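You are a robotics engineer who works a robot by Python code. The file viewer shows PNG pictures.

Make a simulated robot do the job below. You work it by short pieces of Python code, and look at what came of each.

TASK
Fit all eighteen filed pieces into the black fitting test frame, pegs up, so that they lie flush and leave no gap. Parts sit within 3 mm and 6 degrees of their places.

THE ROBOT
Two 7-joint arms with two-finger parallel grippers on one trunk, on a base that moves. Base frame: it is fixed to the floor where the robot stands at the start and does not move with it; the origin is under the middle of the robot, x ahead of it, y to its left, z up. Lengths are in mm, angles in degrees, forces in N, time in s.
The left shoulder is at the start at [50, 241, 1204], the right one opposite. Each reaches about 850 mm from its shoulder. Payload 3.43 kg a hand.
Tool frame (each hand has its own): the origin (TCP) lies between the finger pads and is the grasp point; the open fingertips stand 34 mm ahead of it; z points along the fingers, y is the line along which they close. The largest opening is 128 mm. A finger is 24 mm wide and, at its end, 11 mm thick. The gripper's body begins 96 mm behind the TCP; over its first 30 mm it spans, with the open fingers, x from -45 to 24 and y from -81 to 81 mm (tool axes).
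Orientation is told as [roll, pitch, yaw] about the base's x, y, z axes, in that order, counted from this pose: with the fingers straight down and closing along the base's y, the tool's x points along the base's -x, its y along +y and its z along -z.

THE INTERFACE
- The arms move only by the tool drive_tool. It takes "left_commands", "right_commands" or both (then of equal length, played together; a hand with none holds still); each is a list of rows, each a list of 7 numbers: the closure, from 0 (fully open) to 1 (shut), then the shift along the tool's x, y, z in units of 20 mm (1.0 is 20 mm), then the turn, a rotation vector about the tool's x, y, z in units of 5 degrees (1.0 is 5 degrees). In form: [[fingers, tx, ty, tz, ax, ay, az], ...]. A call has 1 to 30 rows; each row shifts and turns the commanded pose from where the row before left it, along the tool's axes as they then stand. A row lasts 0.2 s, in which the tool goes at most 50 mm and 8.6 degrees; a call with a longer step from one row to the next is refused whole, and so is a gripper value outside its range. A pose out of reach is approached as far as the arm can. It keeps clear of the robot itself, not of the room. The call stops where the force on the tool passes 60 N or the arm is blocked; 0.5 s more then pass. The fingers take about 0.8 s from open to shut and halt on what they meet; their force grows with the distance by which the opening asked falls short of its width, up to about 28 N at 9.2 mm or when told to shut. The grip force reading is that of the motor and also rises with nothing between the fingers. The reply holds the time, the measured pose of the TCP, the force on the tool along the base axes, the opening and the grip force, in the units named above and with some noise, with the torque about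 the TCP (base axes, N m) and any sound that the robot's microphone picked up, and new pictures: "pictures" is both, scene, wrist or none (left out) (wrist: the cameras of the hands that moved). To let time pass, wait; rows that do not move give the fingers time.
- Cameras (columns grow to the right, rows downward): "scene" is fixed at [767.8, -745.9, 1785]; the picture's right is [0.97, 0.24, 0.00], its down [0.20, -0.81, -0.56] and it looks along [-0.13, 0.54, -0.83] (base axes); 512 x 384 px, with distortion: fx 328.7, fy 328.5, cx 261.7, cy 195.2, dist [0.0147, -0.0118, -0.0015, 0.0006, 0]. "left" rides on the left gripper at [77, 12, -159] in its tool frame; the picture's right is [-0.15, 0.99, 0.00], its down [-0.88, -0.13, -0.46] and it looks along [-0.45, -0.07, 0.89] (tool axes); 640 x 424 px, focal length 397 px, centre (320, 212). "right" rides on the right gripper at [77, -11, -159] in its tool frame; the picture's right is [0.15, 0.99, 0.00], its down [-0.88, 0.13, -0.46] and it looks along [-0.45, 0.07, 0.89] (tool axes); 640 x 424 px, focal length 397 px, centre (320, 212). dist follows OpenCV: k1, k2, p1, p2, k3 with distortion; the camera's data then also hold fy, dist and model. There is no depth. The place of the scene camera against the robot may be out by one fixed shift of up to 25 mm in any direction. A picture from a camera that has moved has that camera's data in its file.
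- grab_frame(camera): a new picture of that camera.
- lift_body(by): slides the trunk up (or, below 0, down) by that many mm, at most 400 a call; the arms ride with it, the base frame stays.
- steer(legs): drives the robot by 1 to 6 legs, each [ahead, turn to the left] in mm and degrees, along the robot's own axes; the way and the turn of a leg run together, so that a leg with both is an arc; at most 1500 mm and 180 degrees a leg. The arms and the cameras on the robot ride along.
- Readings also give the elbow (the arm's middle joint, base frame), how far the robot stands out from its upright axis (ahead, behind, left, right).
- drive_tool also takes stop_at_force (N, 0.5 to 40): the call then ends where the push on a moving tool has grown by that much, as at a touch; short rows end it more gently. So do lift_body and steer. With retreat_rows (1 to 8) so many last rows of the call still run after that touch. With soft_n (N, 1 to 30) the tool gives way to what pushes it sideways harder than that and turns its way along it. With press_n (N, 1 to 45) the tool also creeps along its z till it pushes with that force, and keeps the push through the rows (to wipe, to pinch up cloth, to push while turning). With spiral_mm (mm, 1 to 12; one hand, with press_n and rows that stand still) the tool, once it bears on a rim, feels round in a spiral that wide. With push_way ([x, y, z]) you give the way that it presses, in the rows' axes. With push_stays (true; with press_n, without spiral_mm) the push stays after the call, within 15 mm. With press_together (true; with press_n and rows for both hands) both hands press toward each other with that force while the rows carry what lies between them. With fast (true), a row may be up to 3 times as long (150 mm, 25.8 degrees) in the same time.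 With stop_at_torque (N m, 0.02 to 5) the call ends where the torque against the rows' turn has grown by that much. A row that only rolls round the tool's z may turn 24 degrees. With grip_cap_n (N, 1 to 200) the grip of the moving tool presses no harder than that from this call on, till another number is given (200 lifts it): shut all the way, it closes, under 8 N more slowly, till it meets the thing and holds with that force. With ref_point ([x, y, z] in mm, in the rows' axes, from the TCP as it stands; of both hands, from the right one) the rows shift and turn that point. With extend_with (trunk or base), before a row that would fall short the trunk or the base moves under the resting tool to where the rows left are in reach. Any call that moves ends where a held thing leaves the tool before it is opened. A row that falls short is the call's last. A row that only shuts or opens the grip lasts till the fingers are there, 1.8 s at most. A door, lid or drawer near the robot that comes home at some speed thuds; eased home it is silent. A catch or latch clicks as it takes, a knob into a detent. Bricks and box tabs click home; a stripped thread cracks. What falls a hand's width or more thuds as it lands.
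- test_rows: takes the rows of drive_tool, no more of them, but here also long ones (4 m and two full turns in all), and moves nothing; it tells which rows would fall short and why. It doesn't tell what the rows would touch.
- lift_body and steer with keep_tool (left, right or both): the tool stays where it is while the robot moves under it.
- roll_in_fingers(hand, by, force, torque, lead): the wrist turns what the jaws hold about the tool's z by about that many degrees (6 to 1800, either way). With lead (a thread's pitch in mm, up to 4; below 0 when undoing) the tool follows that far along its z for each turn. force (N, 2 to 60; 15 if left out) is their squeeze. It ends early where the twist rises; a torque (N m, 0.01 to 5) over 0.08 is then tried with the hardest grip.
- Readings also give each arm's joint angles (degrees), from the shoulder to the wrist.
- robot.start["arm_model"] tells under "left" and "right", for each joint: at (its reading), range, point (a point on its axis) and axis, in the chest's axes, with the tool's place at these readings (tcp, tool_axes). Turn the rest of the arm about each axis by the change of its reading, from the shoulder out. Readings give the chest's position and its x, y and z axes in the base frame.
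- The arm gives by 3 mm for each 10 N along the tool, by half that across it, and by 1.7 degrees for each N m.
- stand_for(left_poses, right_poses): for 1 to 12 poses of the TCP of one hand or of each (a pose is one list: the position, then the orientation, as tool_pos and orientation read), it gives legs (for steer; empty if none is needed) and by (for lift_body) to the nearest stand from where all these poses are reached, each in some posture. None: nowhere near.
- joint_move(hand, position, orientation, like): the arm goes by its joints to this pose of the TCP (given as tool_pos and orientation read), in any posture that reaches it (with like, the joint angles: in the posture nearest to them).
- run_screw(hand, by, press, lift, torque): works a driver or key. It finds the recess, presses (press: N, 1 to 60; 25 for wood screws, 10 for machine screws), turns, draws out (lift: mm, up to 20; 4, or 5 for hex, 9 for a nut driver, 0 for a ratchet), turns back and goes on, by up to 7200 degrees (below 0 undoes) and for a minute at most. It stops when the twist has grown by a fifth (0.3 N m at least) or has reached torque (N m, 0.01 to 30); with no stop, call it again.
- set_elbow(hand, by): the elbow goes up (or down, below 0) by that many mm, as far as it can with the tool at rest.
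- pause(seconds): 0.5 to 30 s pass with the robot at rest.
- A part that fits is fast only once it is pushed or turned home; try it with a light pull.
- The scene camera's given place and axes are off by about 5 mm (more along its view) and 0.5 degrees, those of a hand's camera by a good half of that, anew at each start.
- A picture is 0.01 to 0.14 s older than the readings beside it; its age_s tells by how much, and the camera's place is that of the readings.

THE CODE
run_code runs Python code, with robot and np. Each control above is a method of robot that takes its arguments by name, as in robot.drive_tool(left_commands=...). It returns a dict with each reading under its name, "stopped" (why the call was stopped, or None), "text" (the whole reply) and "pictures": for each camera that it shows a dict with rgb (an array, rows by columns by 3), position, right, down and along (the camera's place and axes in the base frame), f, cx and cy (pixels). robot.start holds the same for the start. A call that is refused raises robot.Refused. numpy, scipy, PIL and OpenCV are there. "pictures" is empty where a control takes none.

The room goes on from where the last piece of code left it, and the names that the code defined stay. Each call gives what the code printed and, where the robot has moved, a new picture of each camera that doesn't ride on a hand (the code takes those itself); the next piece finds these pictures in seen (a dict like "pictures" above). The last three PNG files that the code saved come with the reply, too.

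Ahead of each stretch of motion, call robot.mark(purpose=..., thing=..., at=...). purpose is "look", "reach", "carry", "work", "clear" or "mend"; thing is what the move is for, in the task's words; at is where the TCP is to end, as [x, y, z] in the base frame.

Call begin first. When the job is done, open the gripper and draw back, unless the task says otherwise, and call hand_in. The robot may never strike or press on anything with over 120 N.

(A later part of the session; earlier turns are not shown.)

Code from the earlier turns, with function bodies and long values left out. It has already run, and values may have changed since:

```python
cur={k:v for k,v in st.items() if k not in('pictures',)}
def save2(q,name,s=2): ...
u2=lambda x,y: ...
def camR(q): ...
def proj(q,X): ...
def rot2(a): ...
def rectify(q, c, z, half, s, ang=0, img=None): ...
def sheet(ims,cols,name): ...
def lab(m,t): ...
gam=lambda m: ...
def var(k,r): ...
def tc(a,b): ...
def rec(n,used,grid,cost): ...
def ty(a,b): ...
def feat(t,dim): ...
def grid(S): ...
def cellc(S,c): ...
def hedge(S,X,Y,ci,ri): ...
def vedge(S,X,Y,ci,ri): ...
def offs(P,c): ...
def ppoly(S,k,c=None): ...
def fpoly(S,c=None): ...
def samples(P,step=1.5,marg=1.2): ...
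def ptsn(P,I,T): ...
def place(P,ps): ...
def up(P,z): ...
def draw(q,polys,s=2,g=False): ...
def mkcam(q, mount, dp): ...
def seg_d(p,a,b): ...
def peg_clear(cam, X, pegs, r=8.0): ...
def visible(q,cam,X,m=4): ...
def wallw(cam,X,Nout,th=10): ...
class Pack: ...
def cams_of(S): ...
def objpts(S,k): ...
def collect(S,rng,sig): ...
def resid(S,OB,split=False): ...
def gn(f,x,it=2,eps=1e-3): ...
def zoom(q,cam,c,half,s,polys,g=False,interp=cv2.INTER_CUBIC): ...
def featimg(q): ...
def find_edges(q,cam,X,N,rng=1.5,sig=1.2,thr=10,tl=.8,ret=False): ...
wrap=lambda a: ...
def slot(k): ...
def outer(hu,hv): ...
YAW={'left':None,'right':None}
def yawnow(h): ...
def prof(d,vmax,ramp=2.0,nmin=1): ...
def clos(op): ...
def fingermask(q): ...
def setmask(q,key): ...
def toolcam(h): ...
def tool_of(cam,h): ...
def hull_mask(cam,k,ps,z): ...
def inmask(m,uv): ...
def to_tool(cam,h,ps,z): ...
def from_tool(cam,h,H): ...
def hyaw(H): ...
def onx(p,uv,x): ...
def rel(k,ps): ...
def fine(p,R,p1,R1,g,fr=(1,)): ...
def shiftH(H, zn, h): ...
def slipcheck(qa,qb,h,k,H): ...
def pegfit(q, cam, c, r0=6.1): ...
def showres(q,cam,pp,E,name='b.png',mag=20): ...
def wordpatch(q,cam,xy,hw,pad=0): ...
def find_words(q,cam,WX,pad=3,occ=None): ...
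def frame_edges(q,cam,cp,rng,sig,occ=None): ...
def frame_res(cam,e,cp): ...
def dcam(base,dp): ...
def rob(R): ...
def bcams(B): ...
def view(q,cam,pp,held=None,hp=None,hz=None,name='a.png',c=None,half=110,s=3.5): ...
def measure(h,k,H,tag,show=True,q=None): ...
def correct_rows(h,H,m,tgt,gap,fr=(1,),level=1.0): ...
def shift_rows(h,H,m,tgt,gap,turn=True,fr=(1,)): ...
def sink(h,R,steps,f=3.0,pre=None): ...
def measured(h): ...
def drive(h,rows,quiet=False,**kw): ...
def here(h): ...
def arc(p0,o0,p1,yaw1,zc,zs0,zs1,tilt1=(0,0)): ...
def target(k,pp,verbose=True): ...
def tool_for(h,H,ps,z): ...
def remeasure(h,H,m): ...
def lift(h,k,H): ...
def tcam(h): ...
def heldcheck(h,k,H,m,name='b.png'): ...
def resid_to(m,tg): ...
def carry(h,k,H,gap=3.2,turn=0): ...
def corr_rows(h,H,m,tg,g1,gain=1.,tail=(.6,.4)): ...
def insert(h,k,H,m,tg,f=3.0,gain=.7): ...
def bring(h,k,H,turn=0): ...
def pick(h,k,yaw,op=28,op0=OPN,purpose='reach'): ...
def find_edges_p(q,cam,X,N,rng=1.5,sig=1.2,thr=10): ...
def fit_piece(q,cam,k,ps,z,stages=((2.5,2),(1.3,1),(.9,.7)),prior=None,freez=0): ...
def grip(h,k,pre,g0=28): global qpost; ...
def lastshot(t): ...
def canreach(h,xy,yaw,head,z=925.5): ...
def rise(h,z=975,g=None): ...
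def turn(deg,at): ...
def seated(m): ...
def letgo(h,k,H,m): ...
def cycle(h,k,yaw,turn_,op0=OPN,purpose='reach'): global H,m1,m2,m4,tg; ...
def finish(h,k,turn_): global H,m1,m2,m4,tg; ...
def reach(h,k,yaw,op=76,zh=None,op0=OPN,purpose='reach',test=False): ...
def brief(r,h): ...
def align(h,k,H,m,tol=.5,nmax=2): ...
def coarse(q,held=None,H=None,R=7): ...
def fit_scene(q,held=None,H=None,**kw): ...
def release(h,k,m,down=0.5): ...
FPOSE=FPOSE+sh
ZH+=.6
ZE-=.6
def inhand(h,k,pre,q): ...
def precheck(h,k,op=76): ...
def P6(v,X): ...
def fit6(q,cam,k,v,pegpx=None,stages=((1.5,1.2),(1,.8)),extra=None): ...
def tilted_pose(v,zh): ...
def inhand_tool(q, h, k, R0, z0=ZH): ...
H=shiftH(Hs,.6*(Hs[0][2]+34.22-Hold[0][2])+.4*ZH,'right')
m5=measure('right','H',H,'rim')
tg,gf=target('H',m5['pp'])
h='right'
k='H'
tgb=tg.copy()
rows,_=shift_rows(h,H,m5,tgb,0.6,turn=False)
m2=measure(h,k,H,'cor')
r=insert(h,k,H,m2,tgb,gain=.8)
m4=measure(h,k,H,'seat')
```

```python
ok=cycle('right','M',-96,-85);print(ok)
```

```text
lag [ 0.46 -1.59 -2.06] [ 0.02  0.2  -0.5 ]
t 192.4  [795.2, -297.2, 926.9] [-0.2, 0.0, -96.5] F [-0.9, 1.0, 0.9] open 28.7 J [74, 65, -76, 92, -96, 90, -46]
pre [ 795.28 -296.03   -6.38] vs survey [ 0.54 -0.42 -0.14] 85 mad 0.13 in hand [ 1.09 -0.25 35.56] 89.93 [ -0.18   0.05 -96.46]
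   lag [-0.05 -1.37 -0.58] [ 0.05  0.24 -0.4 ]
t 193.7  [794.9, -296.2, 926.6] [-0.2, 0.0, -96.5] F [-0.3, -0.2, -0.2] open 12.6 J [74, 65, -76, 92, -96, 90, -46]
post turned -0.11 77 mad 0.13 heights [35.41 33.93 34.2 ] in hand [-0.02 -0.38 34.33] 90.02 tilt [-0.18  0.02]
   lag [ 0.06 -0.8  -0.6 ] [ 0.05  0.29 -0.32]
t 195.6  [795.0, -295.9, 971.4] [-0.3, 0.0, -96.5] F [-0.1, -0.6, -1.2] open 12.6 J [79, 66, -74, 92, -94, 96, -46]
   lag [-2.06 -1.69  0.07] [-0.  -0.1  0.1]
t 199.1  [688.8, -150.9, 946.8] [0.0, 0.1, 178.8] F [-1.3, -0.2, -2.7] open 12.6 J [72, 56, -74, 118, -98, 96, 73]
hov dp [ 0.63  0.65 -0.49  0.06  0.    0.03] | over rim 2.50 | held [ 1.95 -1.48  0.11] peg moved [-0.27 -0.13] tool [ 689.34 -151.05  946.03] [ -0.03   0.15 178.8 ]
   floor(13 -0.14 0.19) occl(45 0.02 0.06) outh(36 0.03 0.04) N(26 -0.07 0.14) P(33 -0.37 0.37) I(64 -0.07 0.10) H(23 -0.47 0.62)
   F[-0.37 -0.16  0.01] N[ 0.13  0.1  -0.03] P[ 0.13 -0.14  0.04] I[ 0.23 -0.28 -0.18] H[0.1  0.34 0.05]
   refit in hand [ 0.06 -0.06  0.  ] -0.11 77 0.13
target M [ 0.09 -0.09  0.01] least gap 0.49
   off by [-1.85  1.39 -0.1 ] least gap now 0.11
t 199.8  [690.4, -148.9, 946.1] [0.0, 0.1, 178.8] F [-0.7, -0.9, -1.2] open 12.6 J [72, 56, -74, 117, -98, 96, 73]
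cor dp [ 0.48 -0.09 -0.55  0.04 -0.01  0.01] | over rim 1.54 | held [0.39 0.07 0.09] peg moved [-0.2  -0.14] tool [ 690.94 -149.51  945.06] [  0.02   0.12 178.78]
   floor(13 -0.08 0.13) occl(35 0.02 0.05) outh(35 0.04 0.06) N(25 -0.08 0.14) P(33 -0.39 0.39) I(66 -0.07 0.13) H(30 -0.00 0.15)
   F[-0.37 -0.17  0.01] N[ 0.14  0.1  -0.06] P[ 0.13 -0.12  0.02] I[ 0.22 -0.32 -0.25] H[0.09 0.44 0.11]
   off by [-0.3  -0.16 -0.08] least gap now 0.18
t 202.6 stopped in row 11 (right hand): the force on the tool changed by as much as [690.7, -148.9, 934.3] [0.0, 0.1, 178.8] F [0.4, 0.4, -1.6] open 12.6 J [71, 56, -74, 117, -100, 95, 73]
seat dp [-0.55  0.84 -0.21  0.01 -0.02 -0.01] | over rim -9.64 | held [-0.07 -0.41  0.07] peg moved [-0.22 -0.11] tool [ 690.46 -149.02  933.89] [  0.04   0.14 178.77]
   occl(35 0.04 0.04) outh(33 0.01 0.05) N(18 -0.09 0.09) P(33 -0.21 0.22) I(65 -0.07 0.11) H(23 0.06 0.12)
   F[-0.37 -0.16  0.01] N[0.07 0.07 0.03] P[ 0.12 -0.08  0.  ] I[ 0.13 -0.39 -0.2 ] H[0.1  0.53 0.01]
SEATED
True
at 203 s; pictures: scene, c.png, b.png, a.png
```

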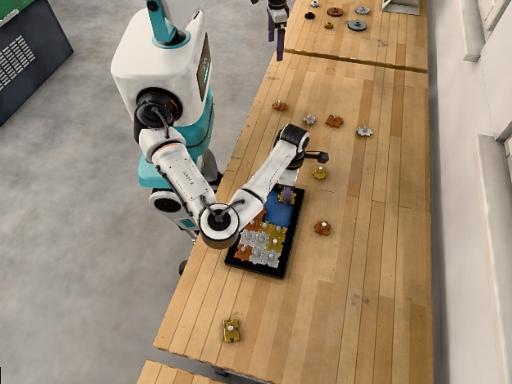

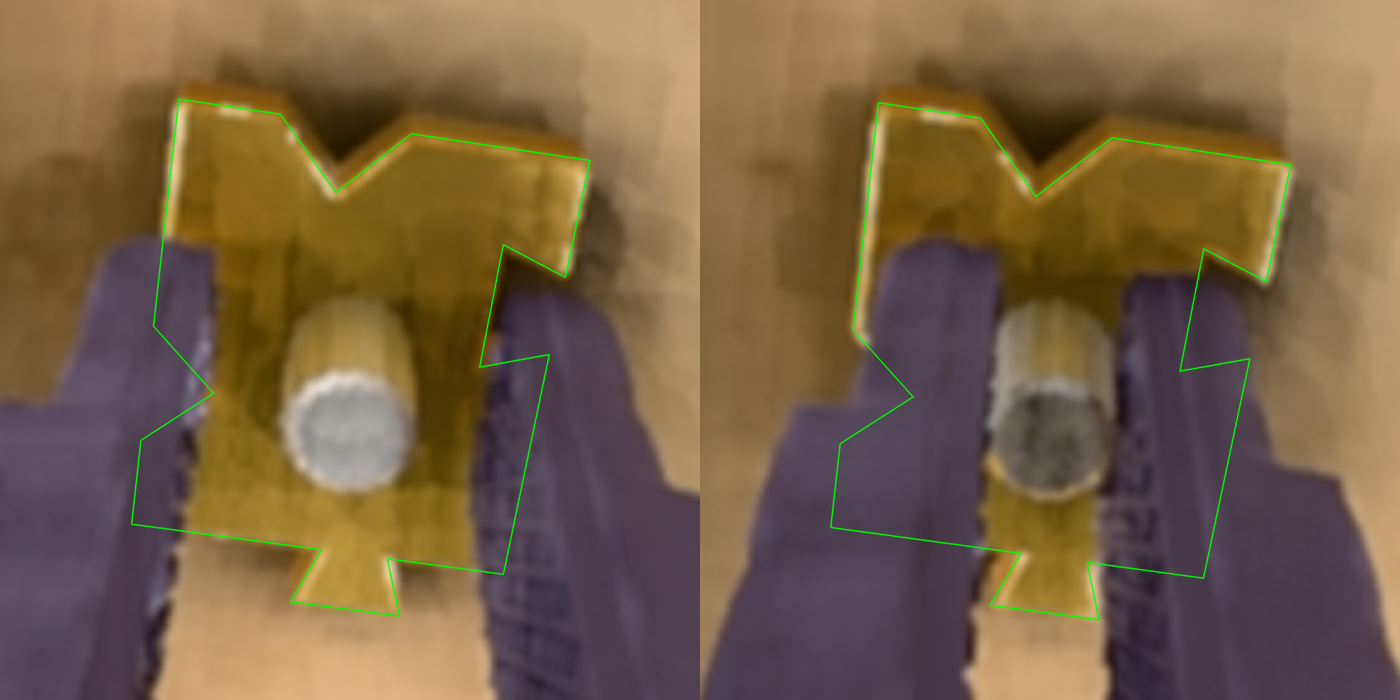

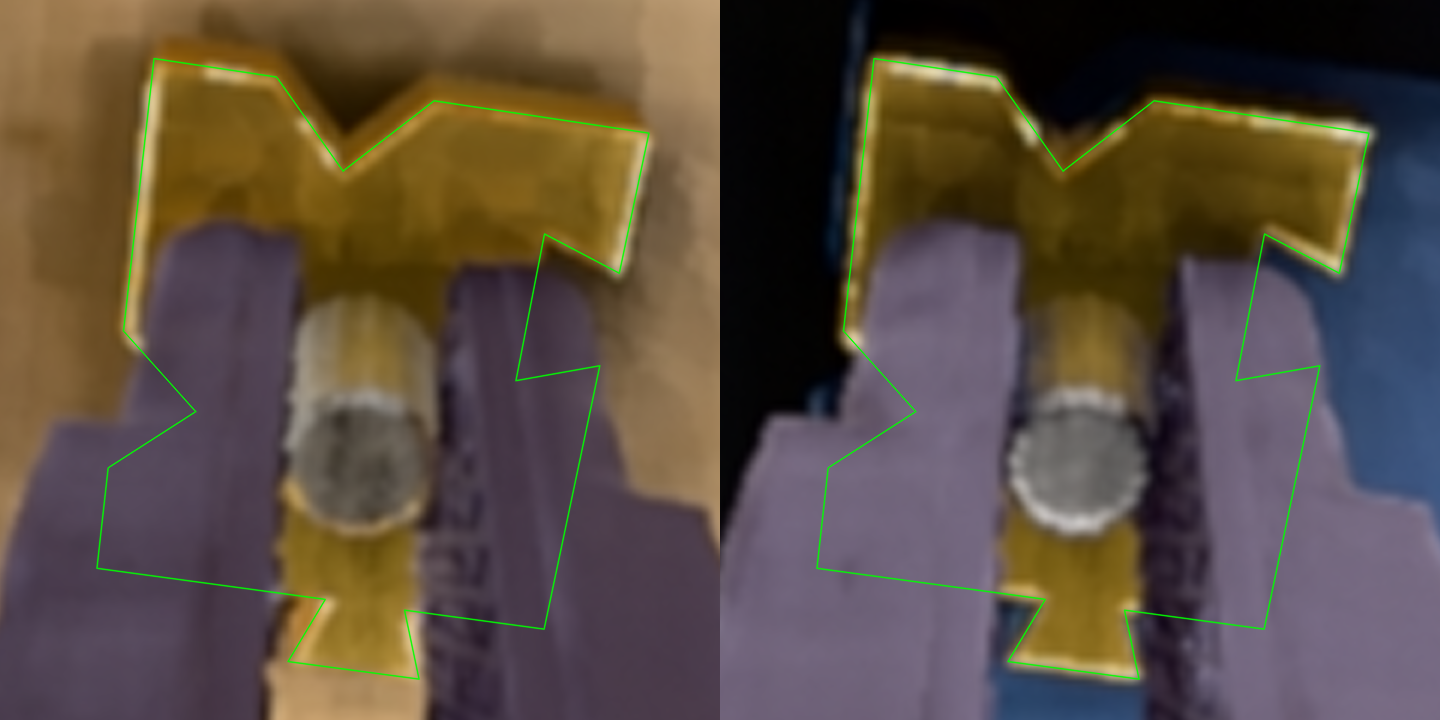

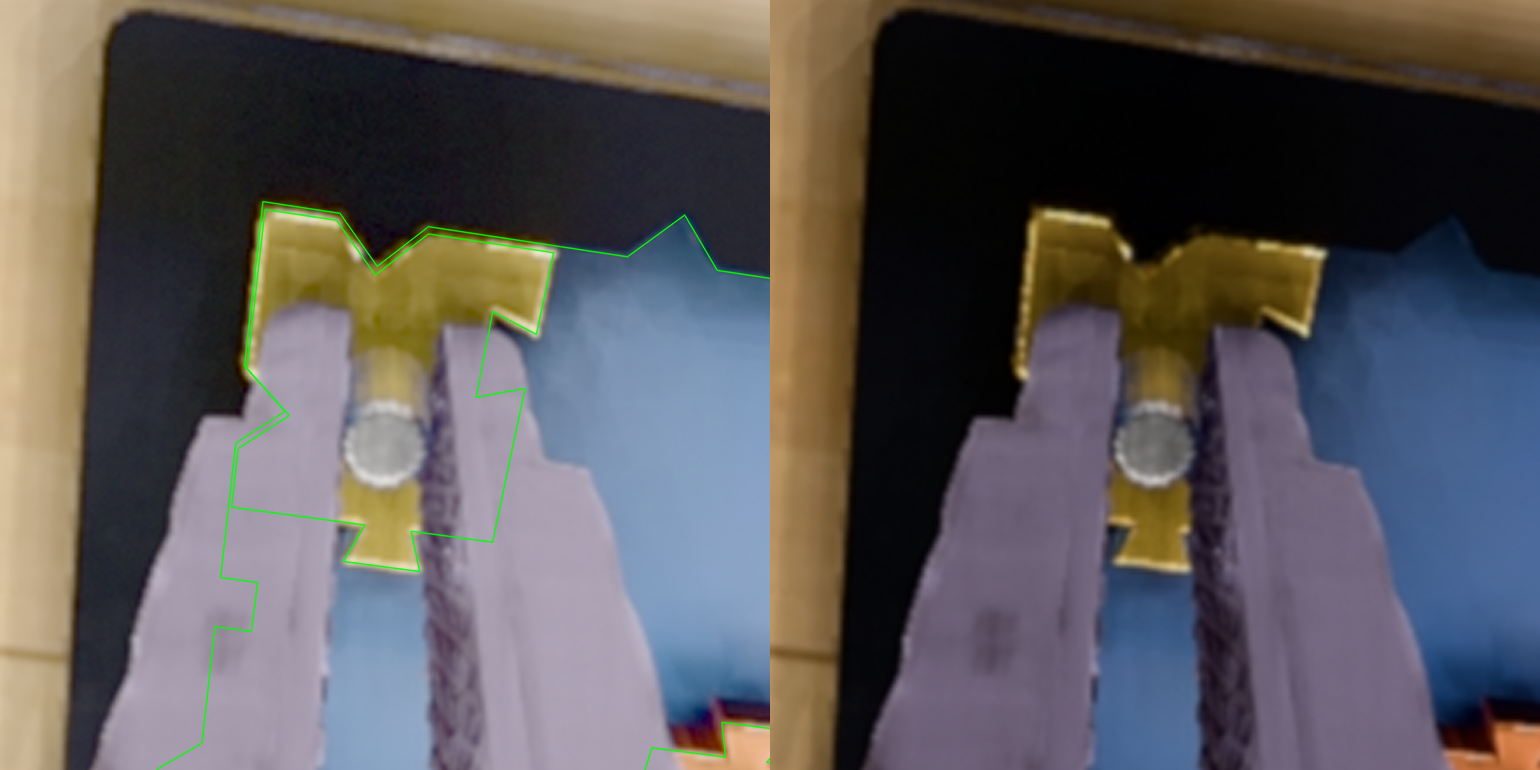

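```python
letgo('right','M',H,m4)
ok=cycle('right','L',-186,94.6);print(ok)
```

```text
t 203.4  [691.2, -148.1, 933.7] [0.0, 0.1, 178.8] F [0.3, -0.3, -0.6] open 22.2 J [71, 56, -75, 117, -100, 94, 73]
released M [-0.07 -0.41  0.07] -> [-0.16 -0.2   0.19] dp [ 0.16 -0.5  -0.54]
    O[-0.61 -0.1  -0.45] K[-0.4  -0.42 -0.33] R[-0.41 -0.02 -0.11] G[-0.29 -0.22 -0.21] F[-0.52 -0.03  0.01] N[ 0.16 -0.    0.01] B[-0.09 -0.03 -0.04] P[ 0.44 -0.11  0.1 ] I[ 0.33 -0.52 -0.13] H[ 0.2   0.45 -0.04] M[-0.16 -0.2   0.19]
   lag [0.18 0.47 0.04] [-0.12 -0.19 -0.  ]
t 206.4  [817.6, -226.9, 929.0] [0.1, 0.2, 174.0] F [-0.7, 0.8, 0.6] open 28.1 J [73, 54, -72, 87, -100, 93, 50]
pre [ 818.1  -227.94  174.28] vs survey [ 0.67 -0.57  0.13] 74 mad 0.17 in hand [ 0.26  0.   37.95] 179.72 [  0.14   0.23 174.  ]
   lag [-1.45 -0.54  0.28] [ 0.34 -0.11 -0.  ]
t 207.8  [816.3, -228.2, 925.5] [-0.4, 0.0, 174.0] F [-0.2, -1.3, 0.4] open 12.4 J [72, 54, -72, 87, -100, 92, 49]
post turned 0.11 63 mad 0.13 heights [33.65 32.72 34.2 ] in hand [ 0.25 -0.32 33.6 ] 179.60 tilt [-0.27  0.06]
   lag [ 1.04  0.97 -1.4 ] [ 0.27 -0.09 -0.  ]
t 209.7  [818.5, -226.8, 970.6] [-0.4, 0.0, 174.0] F [1.0, -1.0, -1.4] open 12.4 J [77, 54, -70, 87, -98, 98, 49]
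   lag [0.59 0.58 1.7 ] [-0.2   0.01 -0.2 ]
t 213.2  [649.7, -147.5, 947.7] [0.0, -0.2, -91.9] F [-0.7, -0.3, -1.2] open 12.4 J [71, 58, -74, 126, -98, 96, -10]
hov dp [-0.38 -0.21 -0.67  0.1  -0.04 -0.03] | over rim 4.09 | held [-0.27 -0.37 -0.23] peg moved [-0.74 -0.36] tool [ 648.93 -147.76  946.89] [ -0.04   0.01 -91.96]
   floor(51 -0.01 0.07) occl(32 0.15 0.18) outw(41 0.01 0.02) outh(70 -0.07 0.10) w1(-0.13,-0.60) H(55 0.03 0.17) M(81 0.00 0.11)
   H[0.53 0.25 0.16] M[-0.17 -0.01  0.18]
   refit in hand [-0.04 -0.   -0.  ] 0.18 63 0.10
target L [ 0.05 -0.07  0.07] least gap 0.37
   off by [0.32 0.3  0.3 ] least gap now 0.15
t 216.3 stopped in row 12 (right hand): the force on the tool changed by as much as [649.9, -148.3, 933.1] [0.0, 0.1, -91.4] F [0.6, -0.9, 0.5] open 12.4 J [71, 58, -76, 126, -99, 94, -10]
seat dp [ 0.09 -0.13 -0.18  0.02 -0.02  0.01] | over rim -10.23 | held [0.39 0.43 0.27] peg moved [-0.41  0.01] tool [ 649.71 -148.44  932.57] [ -0.03   0.01 -91.46]
   floor(53 -0.02 0.07) occl(34 0.16 0.18) outw(41 -0.01 0.03) outh(64 -0.05 0.09) H(47 0.03 0.09) M(79 0.02 0.16)
   H[0.45 0.25 0.16] M[0.09 0.21 0.12]
SEATED
True
at 216 s; pictures: scene, c.png, b.png, a.png
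```

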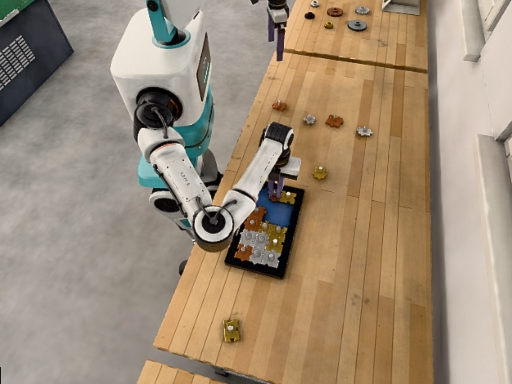

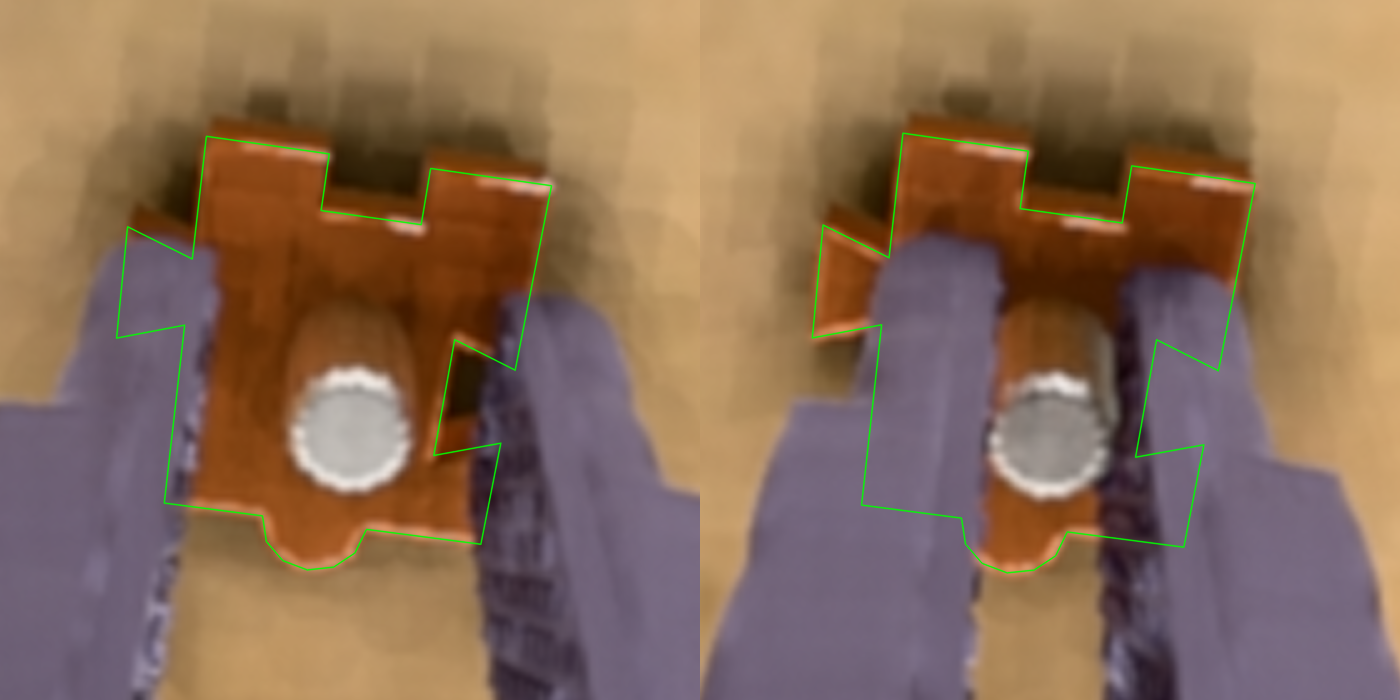

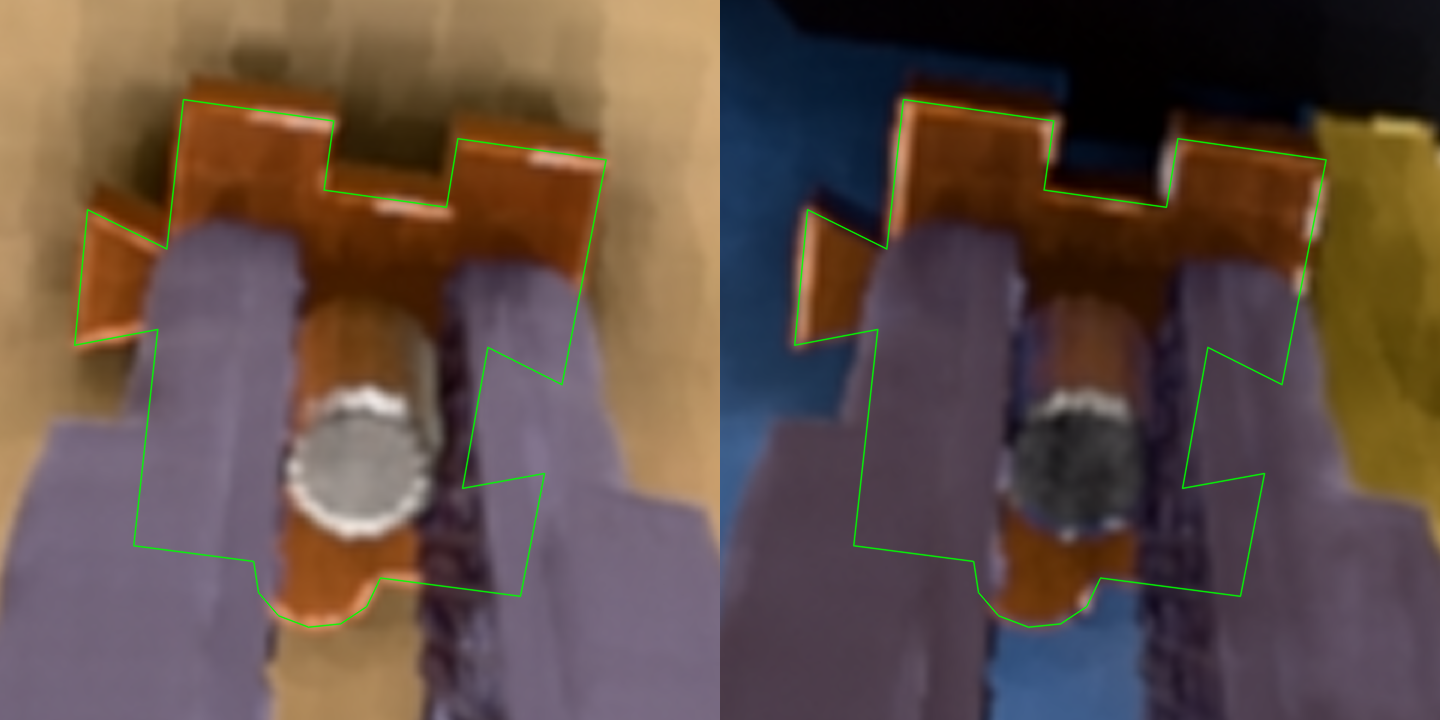

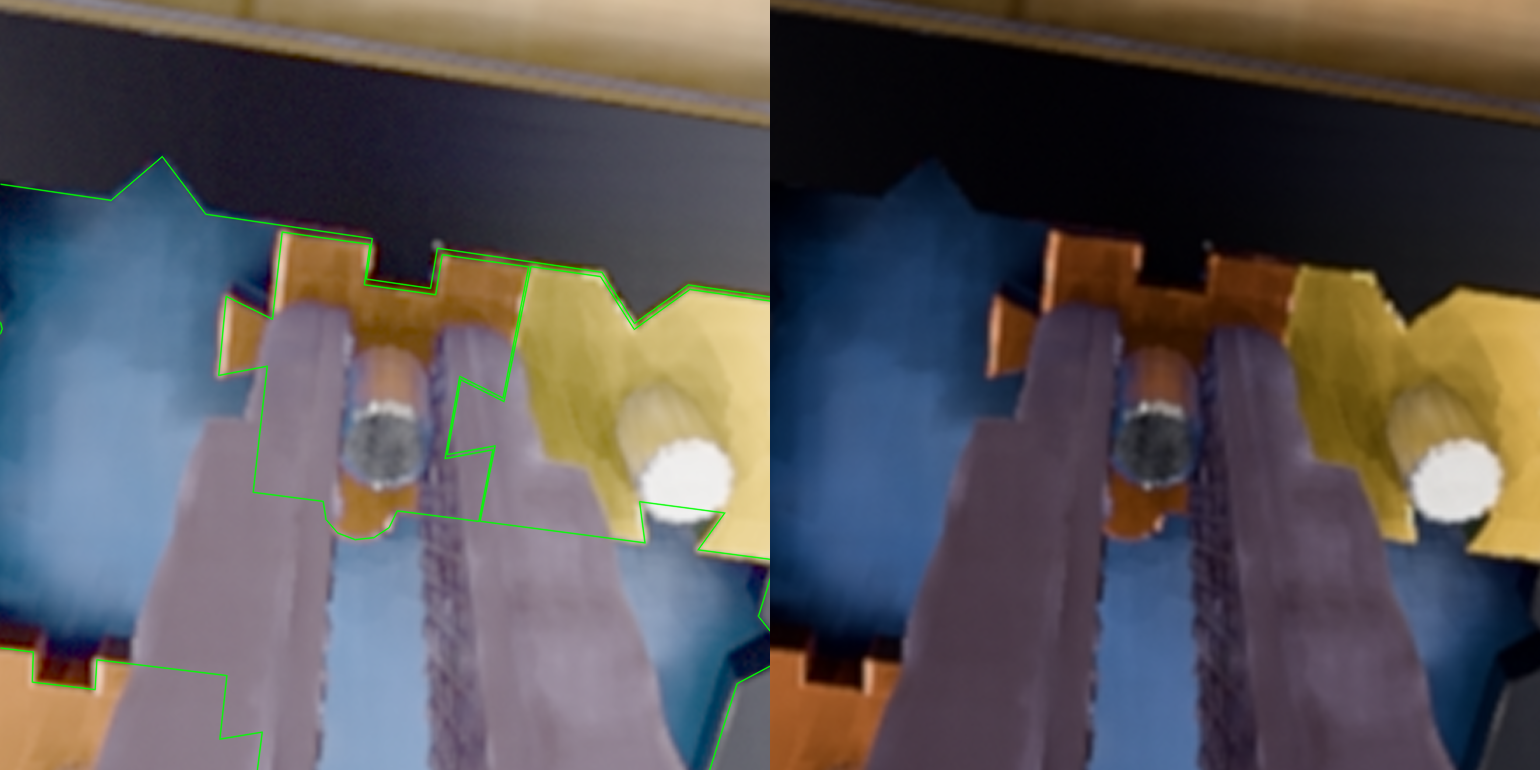

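```python
letgo('right','L',H,m4)
ok=cycle('right','J',-87,85.5);print(ok)
```

```text
t 217.3  [649.8, -148.2, 933.3] [0.0, 0.1, -91.4] F [0.1, -0.7, -0.5] open 22.1 J [71, 58, -76, 126, -99, 94, -10]
released L [0.3  0.42 0.27] -> [ 0.12 -0.1   0.33] dp [-0.3   0.2  -0.16]
    O[-0.61 -0.1  -0.45] K[-0.4  -0.42 -0.33] R[-0.41 -0.02 -0.11] G[-0.29 -0.22 -0.21] F[-0.52 -0.03  0.01] N[ 0.16 -0.    0.01] B[-0.09 -0.03 -0.04] P[ 0.44 -0.11  0.1 ] I[ 0.33 -0.52 -0.13] H[0.68 0.26 0.22] M[0.13 0.46 0.06] L[ 0.12 -0.1   0.33]
   lag [-0.35 -0.55 -1.36] [-0.21  0.19 -0.2 ]
t 220.4  [776.4, -14.9, 927.6] [-0.2, -0.2, -87.2] F [0.0, -0.5, -0.6] open 28.3 J [77, 26, -78, 84, -102, 95, -25]
pre [ 777.67  -15.33 -176.83] vs survey [ 0.92 -0.98 -0.02] 64 mad 0.16 in hand [-0.43  0.31 36.42] -90.36 [ -0.15  -0.17 -87.19]
   lag [-0.87  0.41 -0.66] [-0.25  0.22 -0.16]
t 221.5  [776.4, -14.5, 925.8] [-0.2, -0.2, -87.2] F [0.1, 0.7, -0.1] open 12.3 J [77, 26, -79, 84, -102, 94, -25]
post turned 0.08 59 mad 0.18 heights [34.88 33.01 34.2 ] in hand [-0.1  -0.26 34.13] -90.44 tilt [-0.17 -0.21]
   lag [ 0.1  -0.97 -0.2 ] [-0.2   0.08 -0.13]
t 223.3  [777.2, -15.8, 971.8] [-0.1, -0.2, -87.2] F [0.5, -0.3, -2.0] open 12.3 J [81, 26, -76, 84, -99, 99, -24]
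   lag [ 0.29 -0.51 -0.93] [-0.21 -0.29 -0.12]
t 226.9  [690.3, -187.1, 945.6] [-0.2, -0.3, -2.1] F [-0.3, -0.1, -1.2] open 12.3 J [74, 63, -76, 119, -97, 93, -111]
hov dp [ 0.03  0.17 -0.06  0.01 -0.01 -0.  ] | over rim 2.31 | held [ 0.24 -0.39 -0.35] peg moved [ 0.12 -0.11] tool [ 689.45 -186.62  945.64] [-0.14 -0.23 -2.12]
   floor(32 -0.01 0.05) outh(79 -0.07 0.11) R(10 0.03 0.06) N(40 0.07 0.12) P(29 -0.03 0.10) I(70 0.04 0.09) H(41 0.07 0.14) M(47 0.07 0.15) L(42 -0.02 0.09)
   R[-0.39  0.02 -0.14] F[-0.45 -0.08  0.01] N[0.21 0.14 0.03] P[ 0.45 -0.05 -0.  ] I[ 0.36 -0.34 -0.36] H[0.72 0.49 0.4 ] M[-0.06  0.3   0.15] L[ 0.1  -0.19  0.28]
   refit in hand [-0.15 -0.05  0.  ] -0.01 59 0.17
target J [ 0.02  0.01 -0.2 ] least gap 0.20
   off by [-0.22  0.4   0.15] least gap now -0.21
t 228.7 stopped in row 6 (right hand): the force on the tool changed by as much as  [689.9, -185.4, 942.3] [-0.2, -0.3, -2.1] F [-0.8, -0.3, -1.7] open 12.3 J [73, 63, -76, 119, -97, 93, -111]
seat dp [-0.49 -0.41 -0.26  0.    0.02 -0.01] | over rim -0.90 | held [-0.53 -0.49 -0.37] peg moved [ 0.06 -0.09] tool [ 689.34 -185.83  942.43] [-0.18 -0.27 -2.14]
   floor(33 -0.00 0.05) outh(77 -0.04 0.11) R(7 0.04 0.04) N(41 0.06 0.11) P(30 -0.11 0.19) I(70 0.05 0.14) H(42 0.07 0.15) M(47 0.09 0.11) L(42 -0.02 0.11)
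   R[-0.41  0.01 -0.12] N[0.23 0.14 0.05] P[ 0.48 -0.09 -0.01] I[ 0.39 -0.34 -0.31] H[0.71 0.44 0.23] M[-0.19  0.34  0.06] L[ 0.03 -0.21  0.23]
NOT SEATED
False
at 229 s; pictures: scene, c.png, b.png, a.png
```

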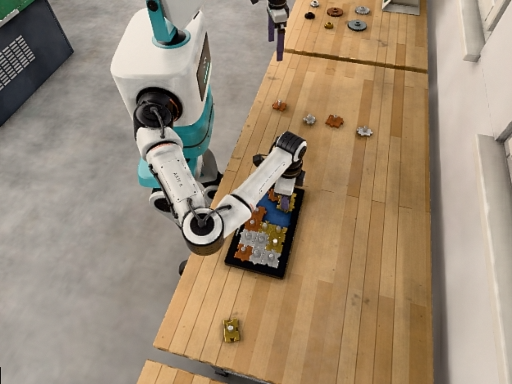

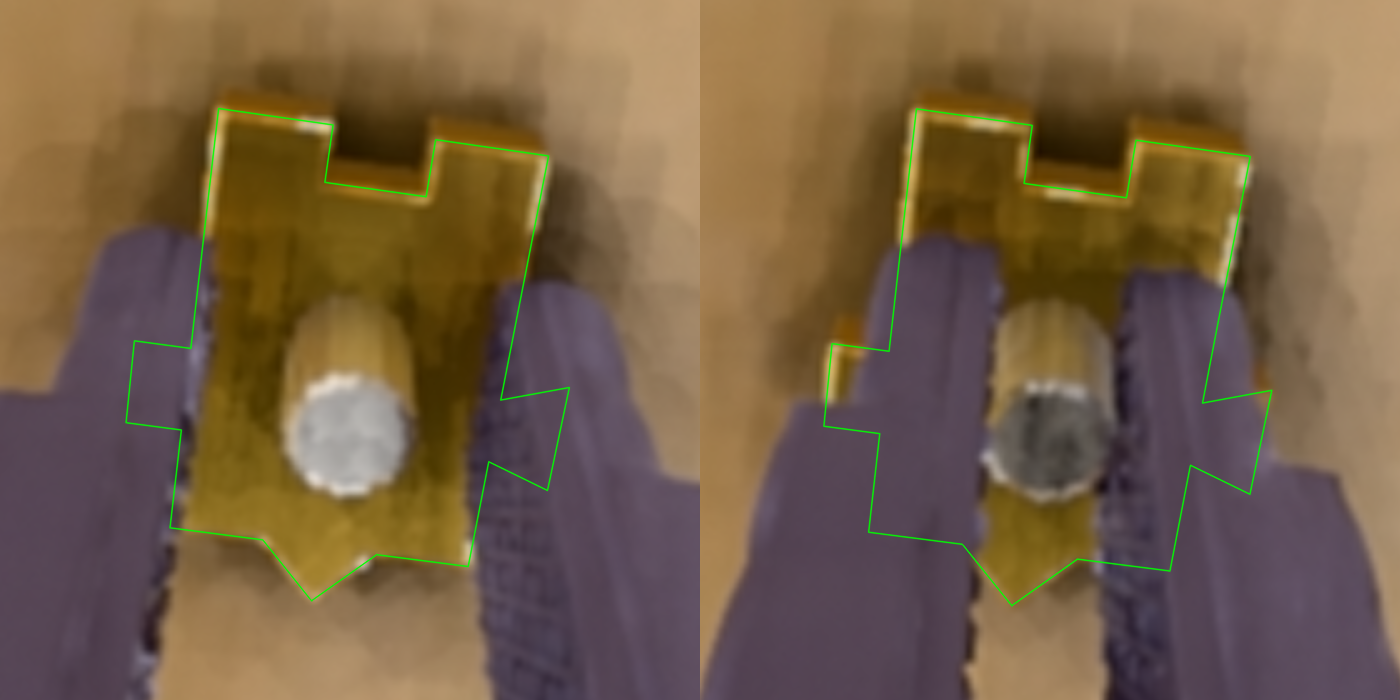

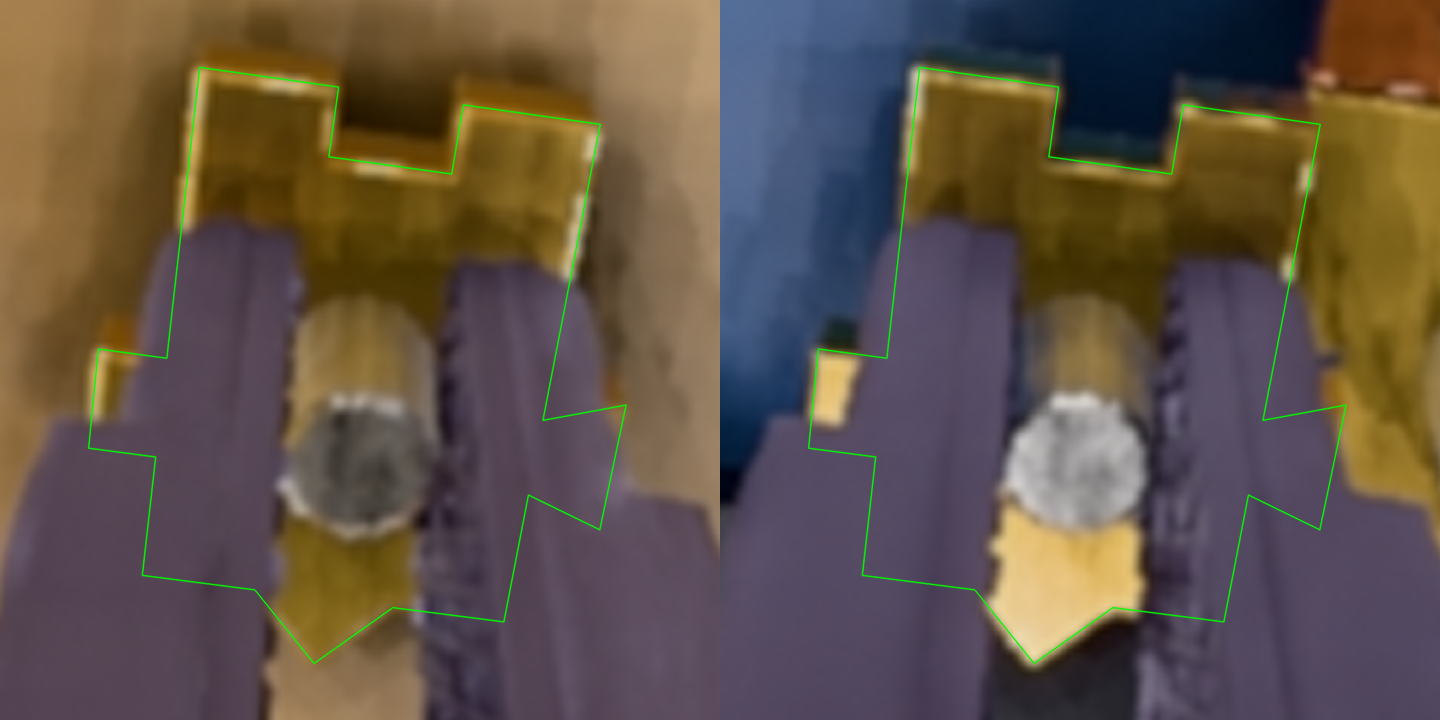

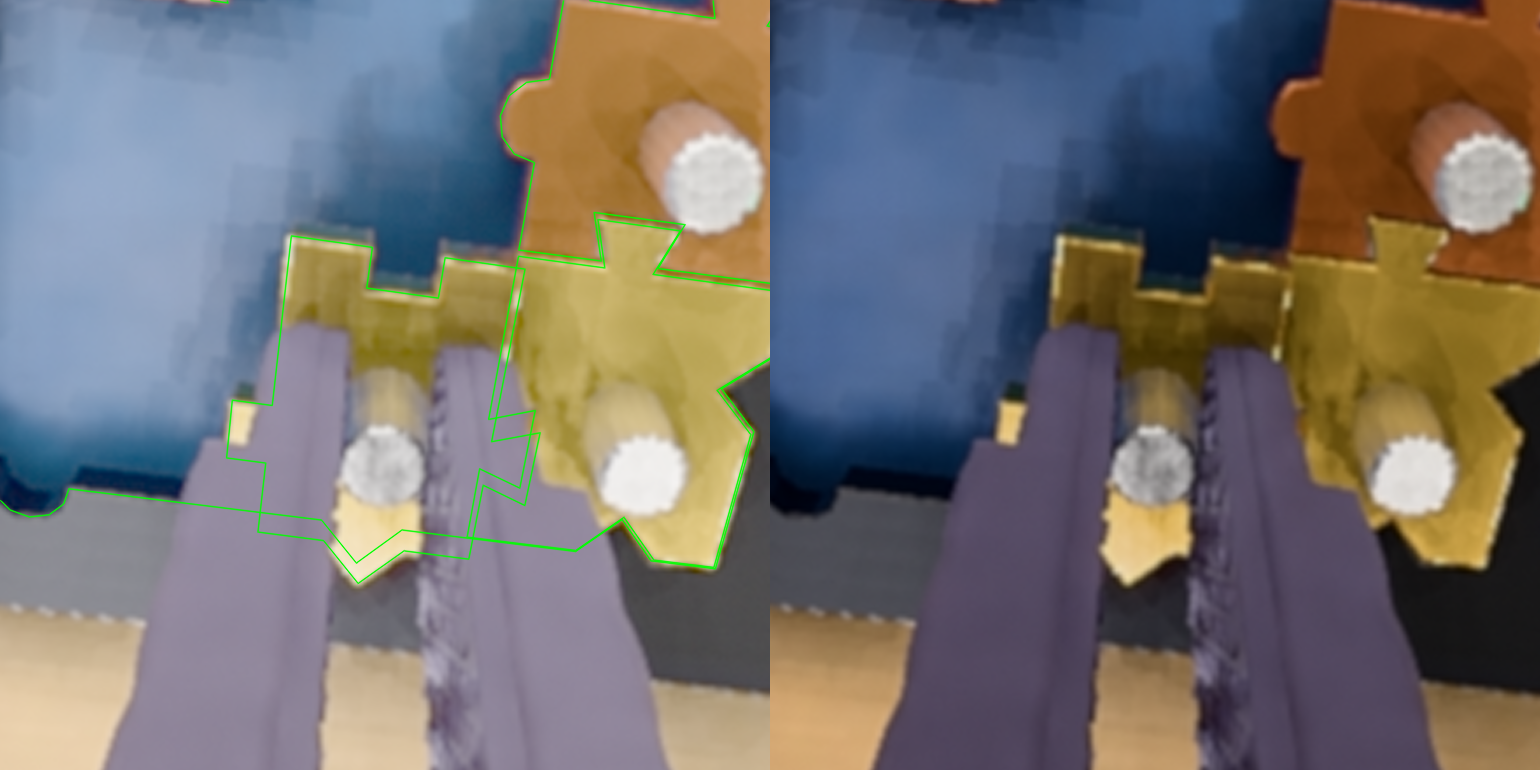

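```python
def unstick(h,k,H,m,bias=(0,0),gap=.4):
    tg,gf=target(k,m['pp']);tg[:2]+=rot2(FPOSE[2])@np.array(bias)
    robot.mark(purpose='mend',thing='filed piece',at=[float(tg[0]),float(tg[1]),float(ZE+ZH)])
    rows,_=shift_rows(h,H,m,tg,gap,turn=abs(wrap(tg[2]-m['p0'][2]))>.3)
    drive(h,rows)
    m2=measure(h,k,H,'cor',show=False);print('  off by',resid_to(m2,tg),'least gap %.2f'%gf(m2['p0']),cur[h+'_wrist_force']);return m2,tg
m2,tg=unstick('right','J',H,m4)
```

```text
target J [-0.05  0.02 -0.28] least gap 0.20
   lag [-0.2 -1.1  0.9] [-0.02 -0.17 -0.14]
t 229.1  [690.2, -187.0, 944.5] [-0.1, -0.3, -2.1] F [-0.3, -0.2, -1.7] open 12.3 J [74, 63, -76, 119, -97, 93, -111]
cor dp [ 0.16  0.27 -1.28 -0.01  0.04  0.03] | over rim -0.38 | held [-0.39 -0.3  -0.34] peg moved [ 0.09 -0.07] tool [ 689.55 -186.02  942.95] [-0.1  -0.22 -2.11]
   floor(32 0.01 0.06) outh(78 -0.01 0.12) R(7 0.01 0.02) N(41 0.06 0.13) P(29 -0.16 0.17) I(70 0.04 0.09) H(41 0.12 0.18) M(47 0.10 0.13) L(43 -0.02 0.08)
   R[-0.41  0.01 -0.12] F[-0.43 -0.08  0.01] N[0.24 0.13 0.02] P[ 0.58 -0.01  0.04] I[ 0.5  -0.37 -0.35] H[0.76 0.46 0.32] M[-0.18  0.31 -0.  ] L[ 0.02 -0.2   0.31]
  off by [0.35 0.32 0.06] least gap 0.03 [-0.3, -0.2, -1.7]
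at 229 s; pictures: scene
```

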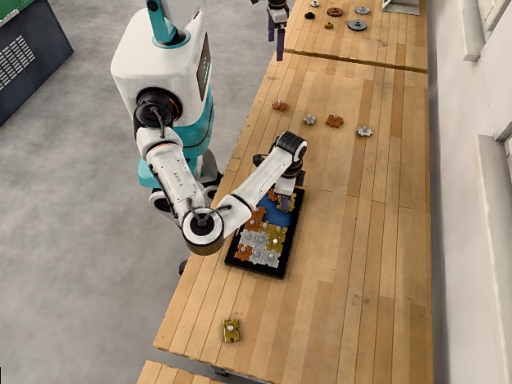

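```python
m2=measure('right','J',H,'cor',show=False);print(resid_to(m2,tg))
```

```text
cor dp [ 0.16  0.27 -1.28 -0.02  0.03  0.03] | over rim -0.37 | held [-0.39 -0.3  -0.34] peg moved [ 0.09 -0.06] tool [ 689.55 -186.02  942.96] [-0.1  -0.22 -2.11]
   floor(32 0.02 0.03) outh(78 -0.01 0.11) R(7 0.01 0.01) N(41 0.06 0.12) P(29 -0.17 0.17) I(70 0.04 0.09) H(41 0.13 0.18) M(47 0.11 0.13) L(43 -0.02 0.07)
   R[-0.41  0.01 -0.12] F[-0.43 -0.08  0.01] N[0.23 0.13 0.02] P[ 0.58 -0.01  0.04] I[ 0.5  -0.36 -0.35] H[0.76 0.46 0.32] M[-0.18  0.31 -0.  ] L[ 0.02 -0.2   0.31]
[0.35 0.32 0.06]
at 229 s; pictures: none, as the robot has not moved
```

```python
h='right';k='J'
robot.mark(purpose='carry',thing='filed piece',at=[float(tg[0]),float(tg[1]),float(ZE+ZH)])
r=insert(h,k,H,m2,tg,gain=.9);m4=measure(h,k,H,'seat');print(seated(m4))
```

```text
t 231.8 stopped in row 11 (right hand): the force on the tool changed by as much as [691.1, -186.6, 934.0] [-0.1, -0.2, -1.5] F [0.7, 0.4, 0.0] open 12.3 J [72, 63, -76, 119, -98, 92, -112]
seat dp [-0.68 -0.58 -0.73 -0.02  0.01 -0.04] | over rim -9.94 | held [0.14 0.31 0.21] peg moved [ 0.13 -0.09] tool [ 690.19 -186.58  933.39] [-0.07 -0.16 -1.56]
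   floor(34 0.01 0.07) outh(73 -0.05 0.11) N(40 0.09 0.13) P(30 -0.14 0.18) I(70 0.03 0.13) H(42 0.10 0.16) M(47 0.06 0.11) L(41 0.03 0.10)
   N[0.24 0.21 0.04] P[ 0.54 -0.02  0.05] I[ 0.5  -0.28 -0.25] H[0.71 0.48 0.19] M[-0.17  0.35  0.05] L[ 0.01 -0.21  0.35]
True
at 232 s; pictures: scene, a.png
```

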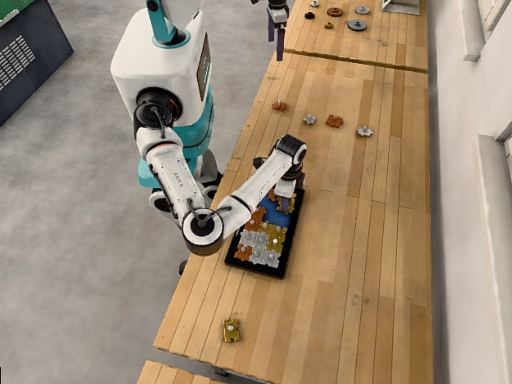

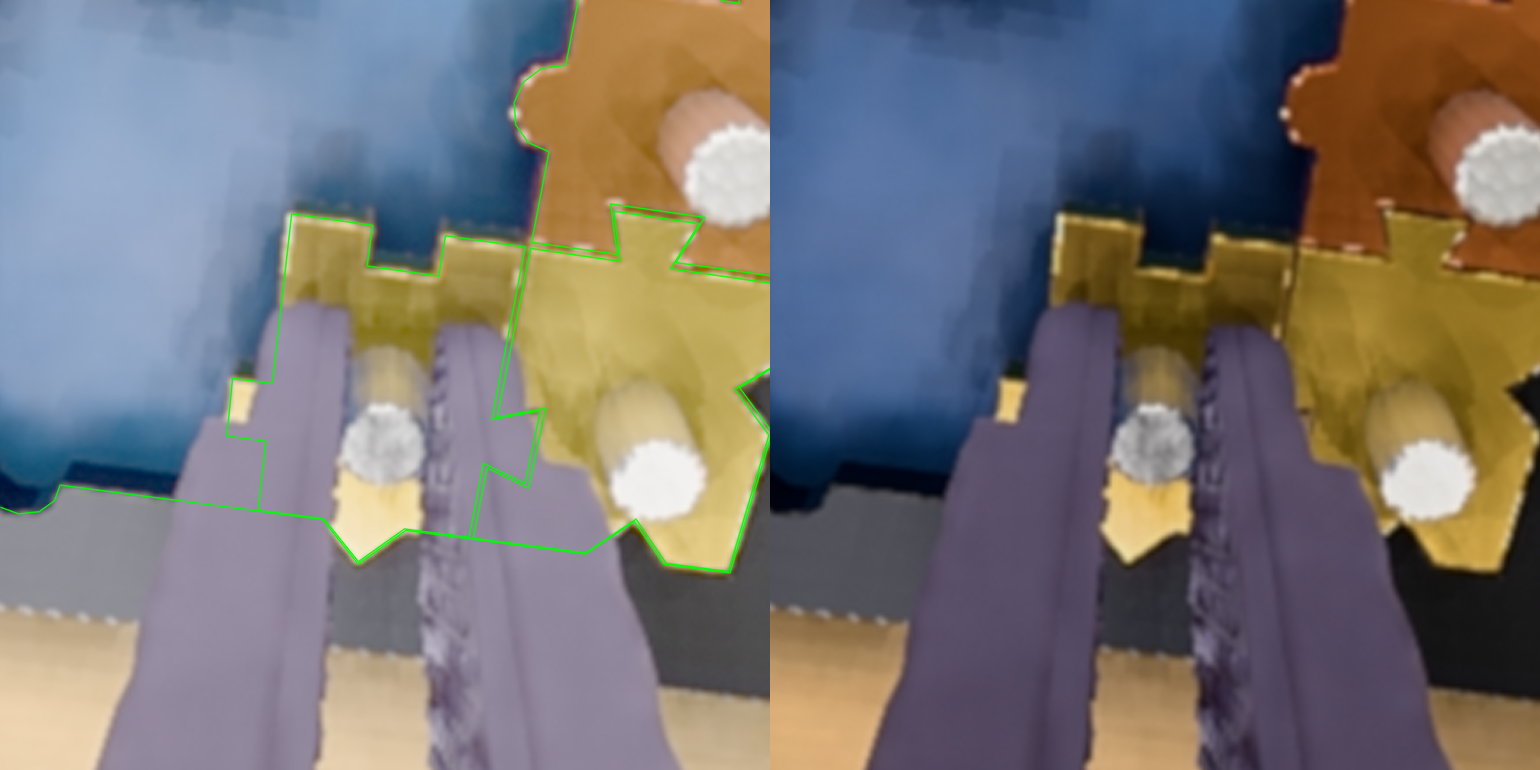

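```python
letgo('right','J',H,m4)
print({k_:np.round(slot(k_),1) for k_ in 'QCDAE'},FPOSE)
reach('right','Q',-67,op=28,zh=ZH+3.5,test=True)
```

```text
t 232.6  [691.1, -186.6, 934.0] [-0.1, -0.2, -1.5] F [0.4, -0.1, -0.2] open 22.0 J [72, 63, -76, 119, -98, 92, -112]
released J [0.13 0.34 0.21] -> [0.3  0.42 0.26] dp [-0.64 -0.6  -0.64]
    O[-0.61 -0.1  -0.45] K[-0.4  -0.42 -0.33] R[-0.41 -0.02 -0.11] G[-0.29 -0.22 -0.21] F[-0.52 -0.03  0.01] N[0.33 0.36 0.09] B[-0.09 -0.03 -0.04] P[0.62 0.09 0.02] I[ 0.53 -0.15 -0.29] H[0.79 0.44 0.32] M[-0.28  0.37  0.04] L[-0.01 -0.23  0.35] J[0.3  0.42 0.26]
{'Q': array([ 647. , -229.8,  -91.3]), 'C': array([ 648.1, -185.8,  -91.3]), 'D': array([ 689. , -230.7,  -91.3]), 'A': array([ 609. , -146.8,  -91.3]), 'E': array([ 608.1, -184.8,  -91.3])} [ 648.37 -258.79  -91.33]
20 every row is in reach
at 233 s; pictures: scene, b.png
```

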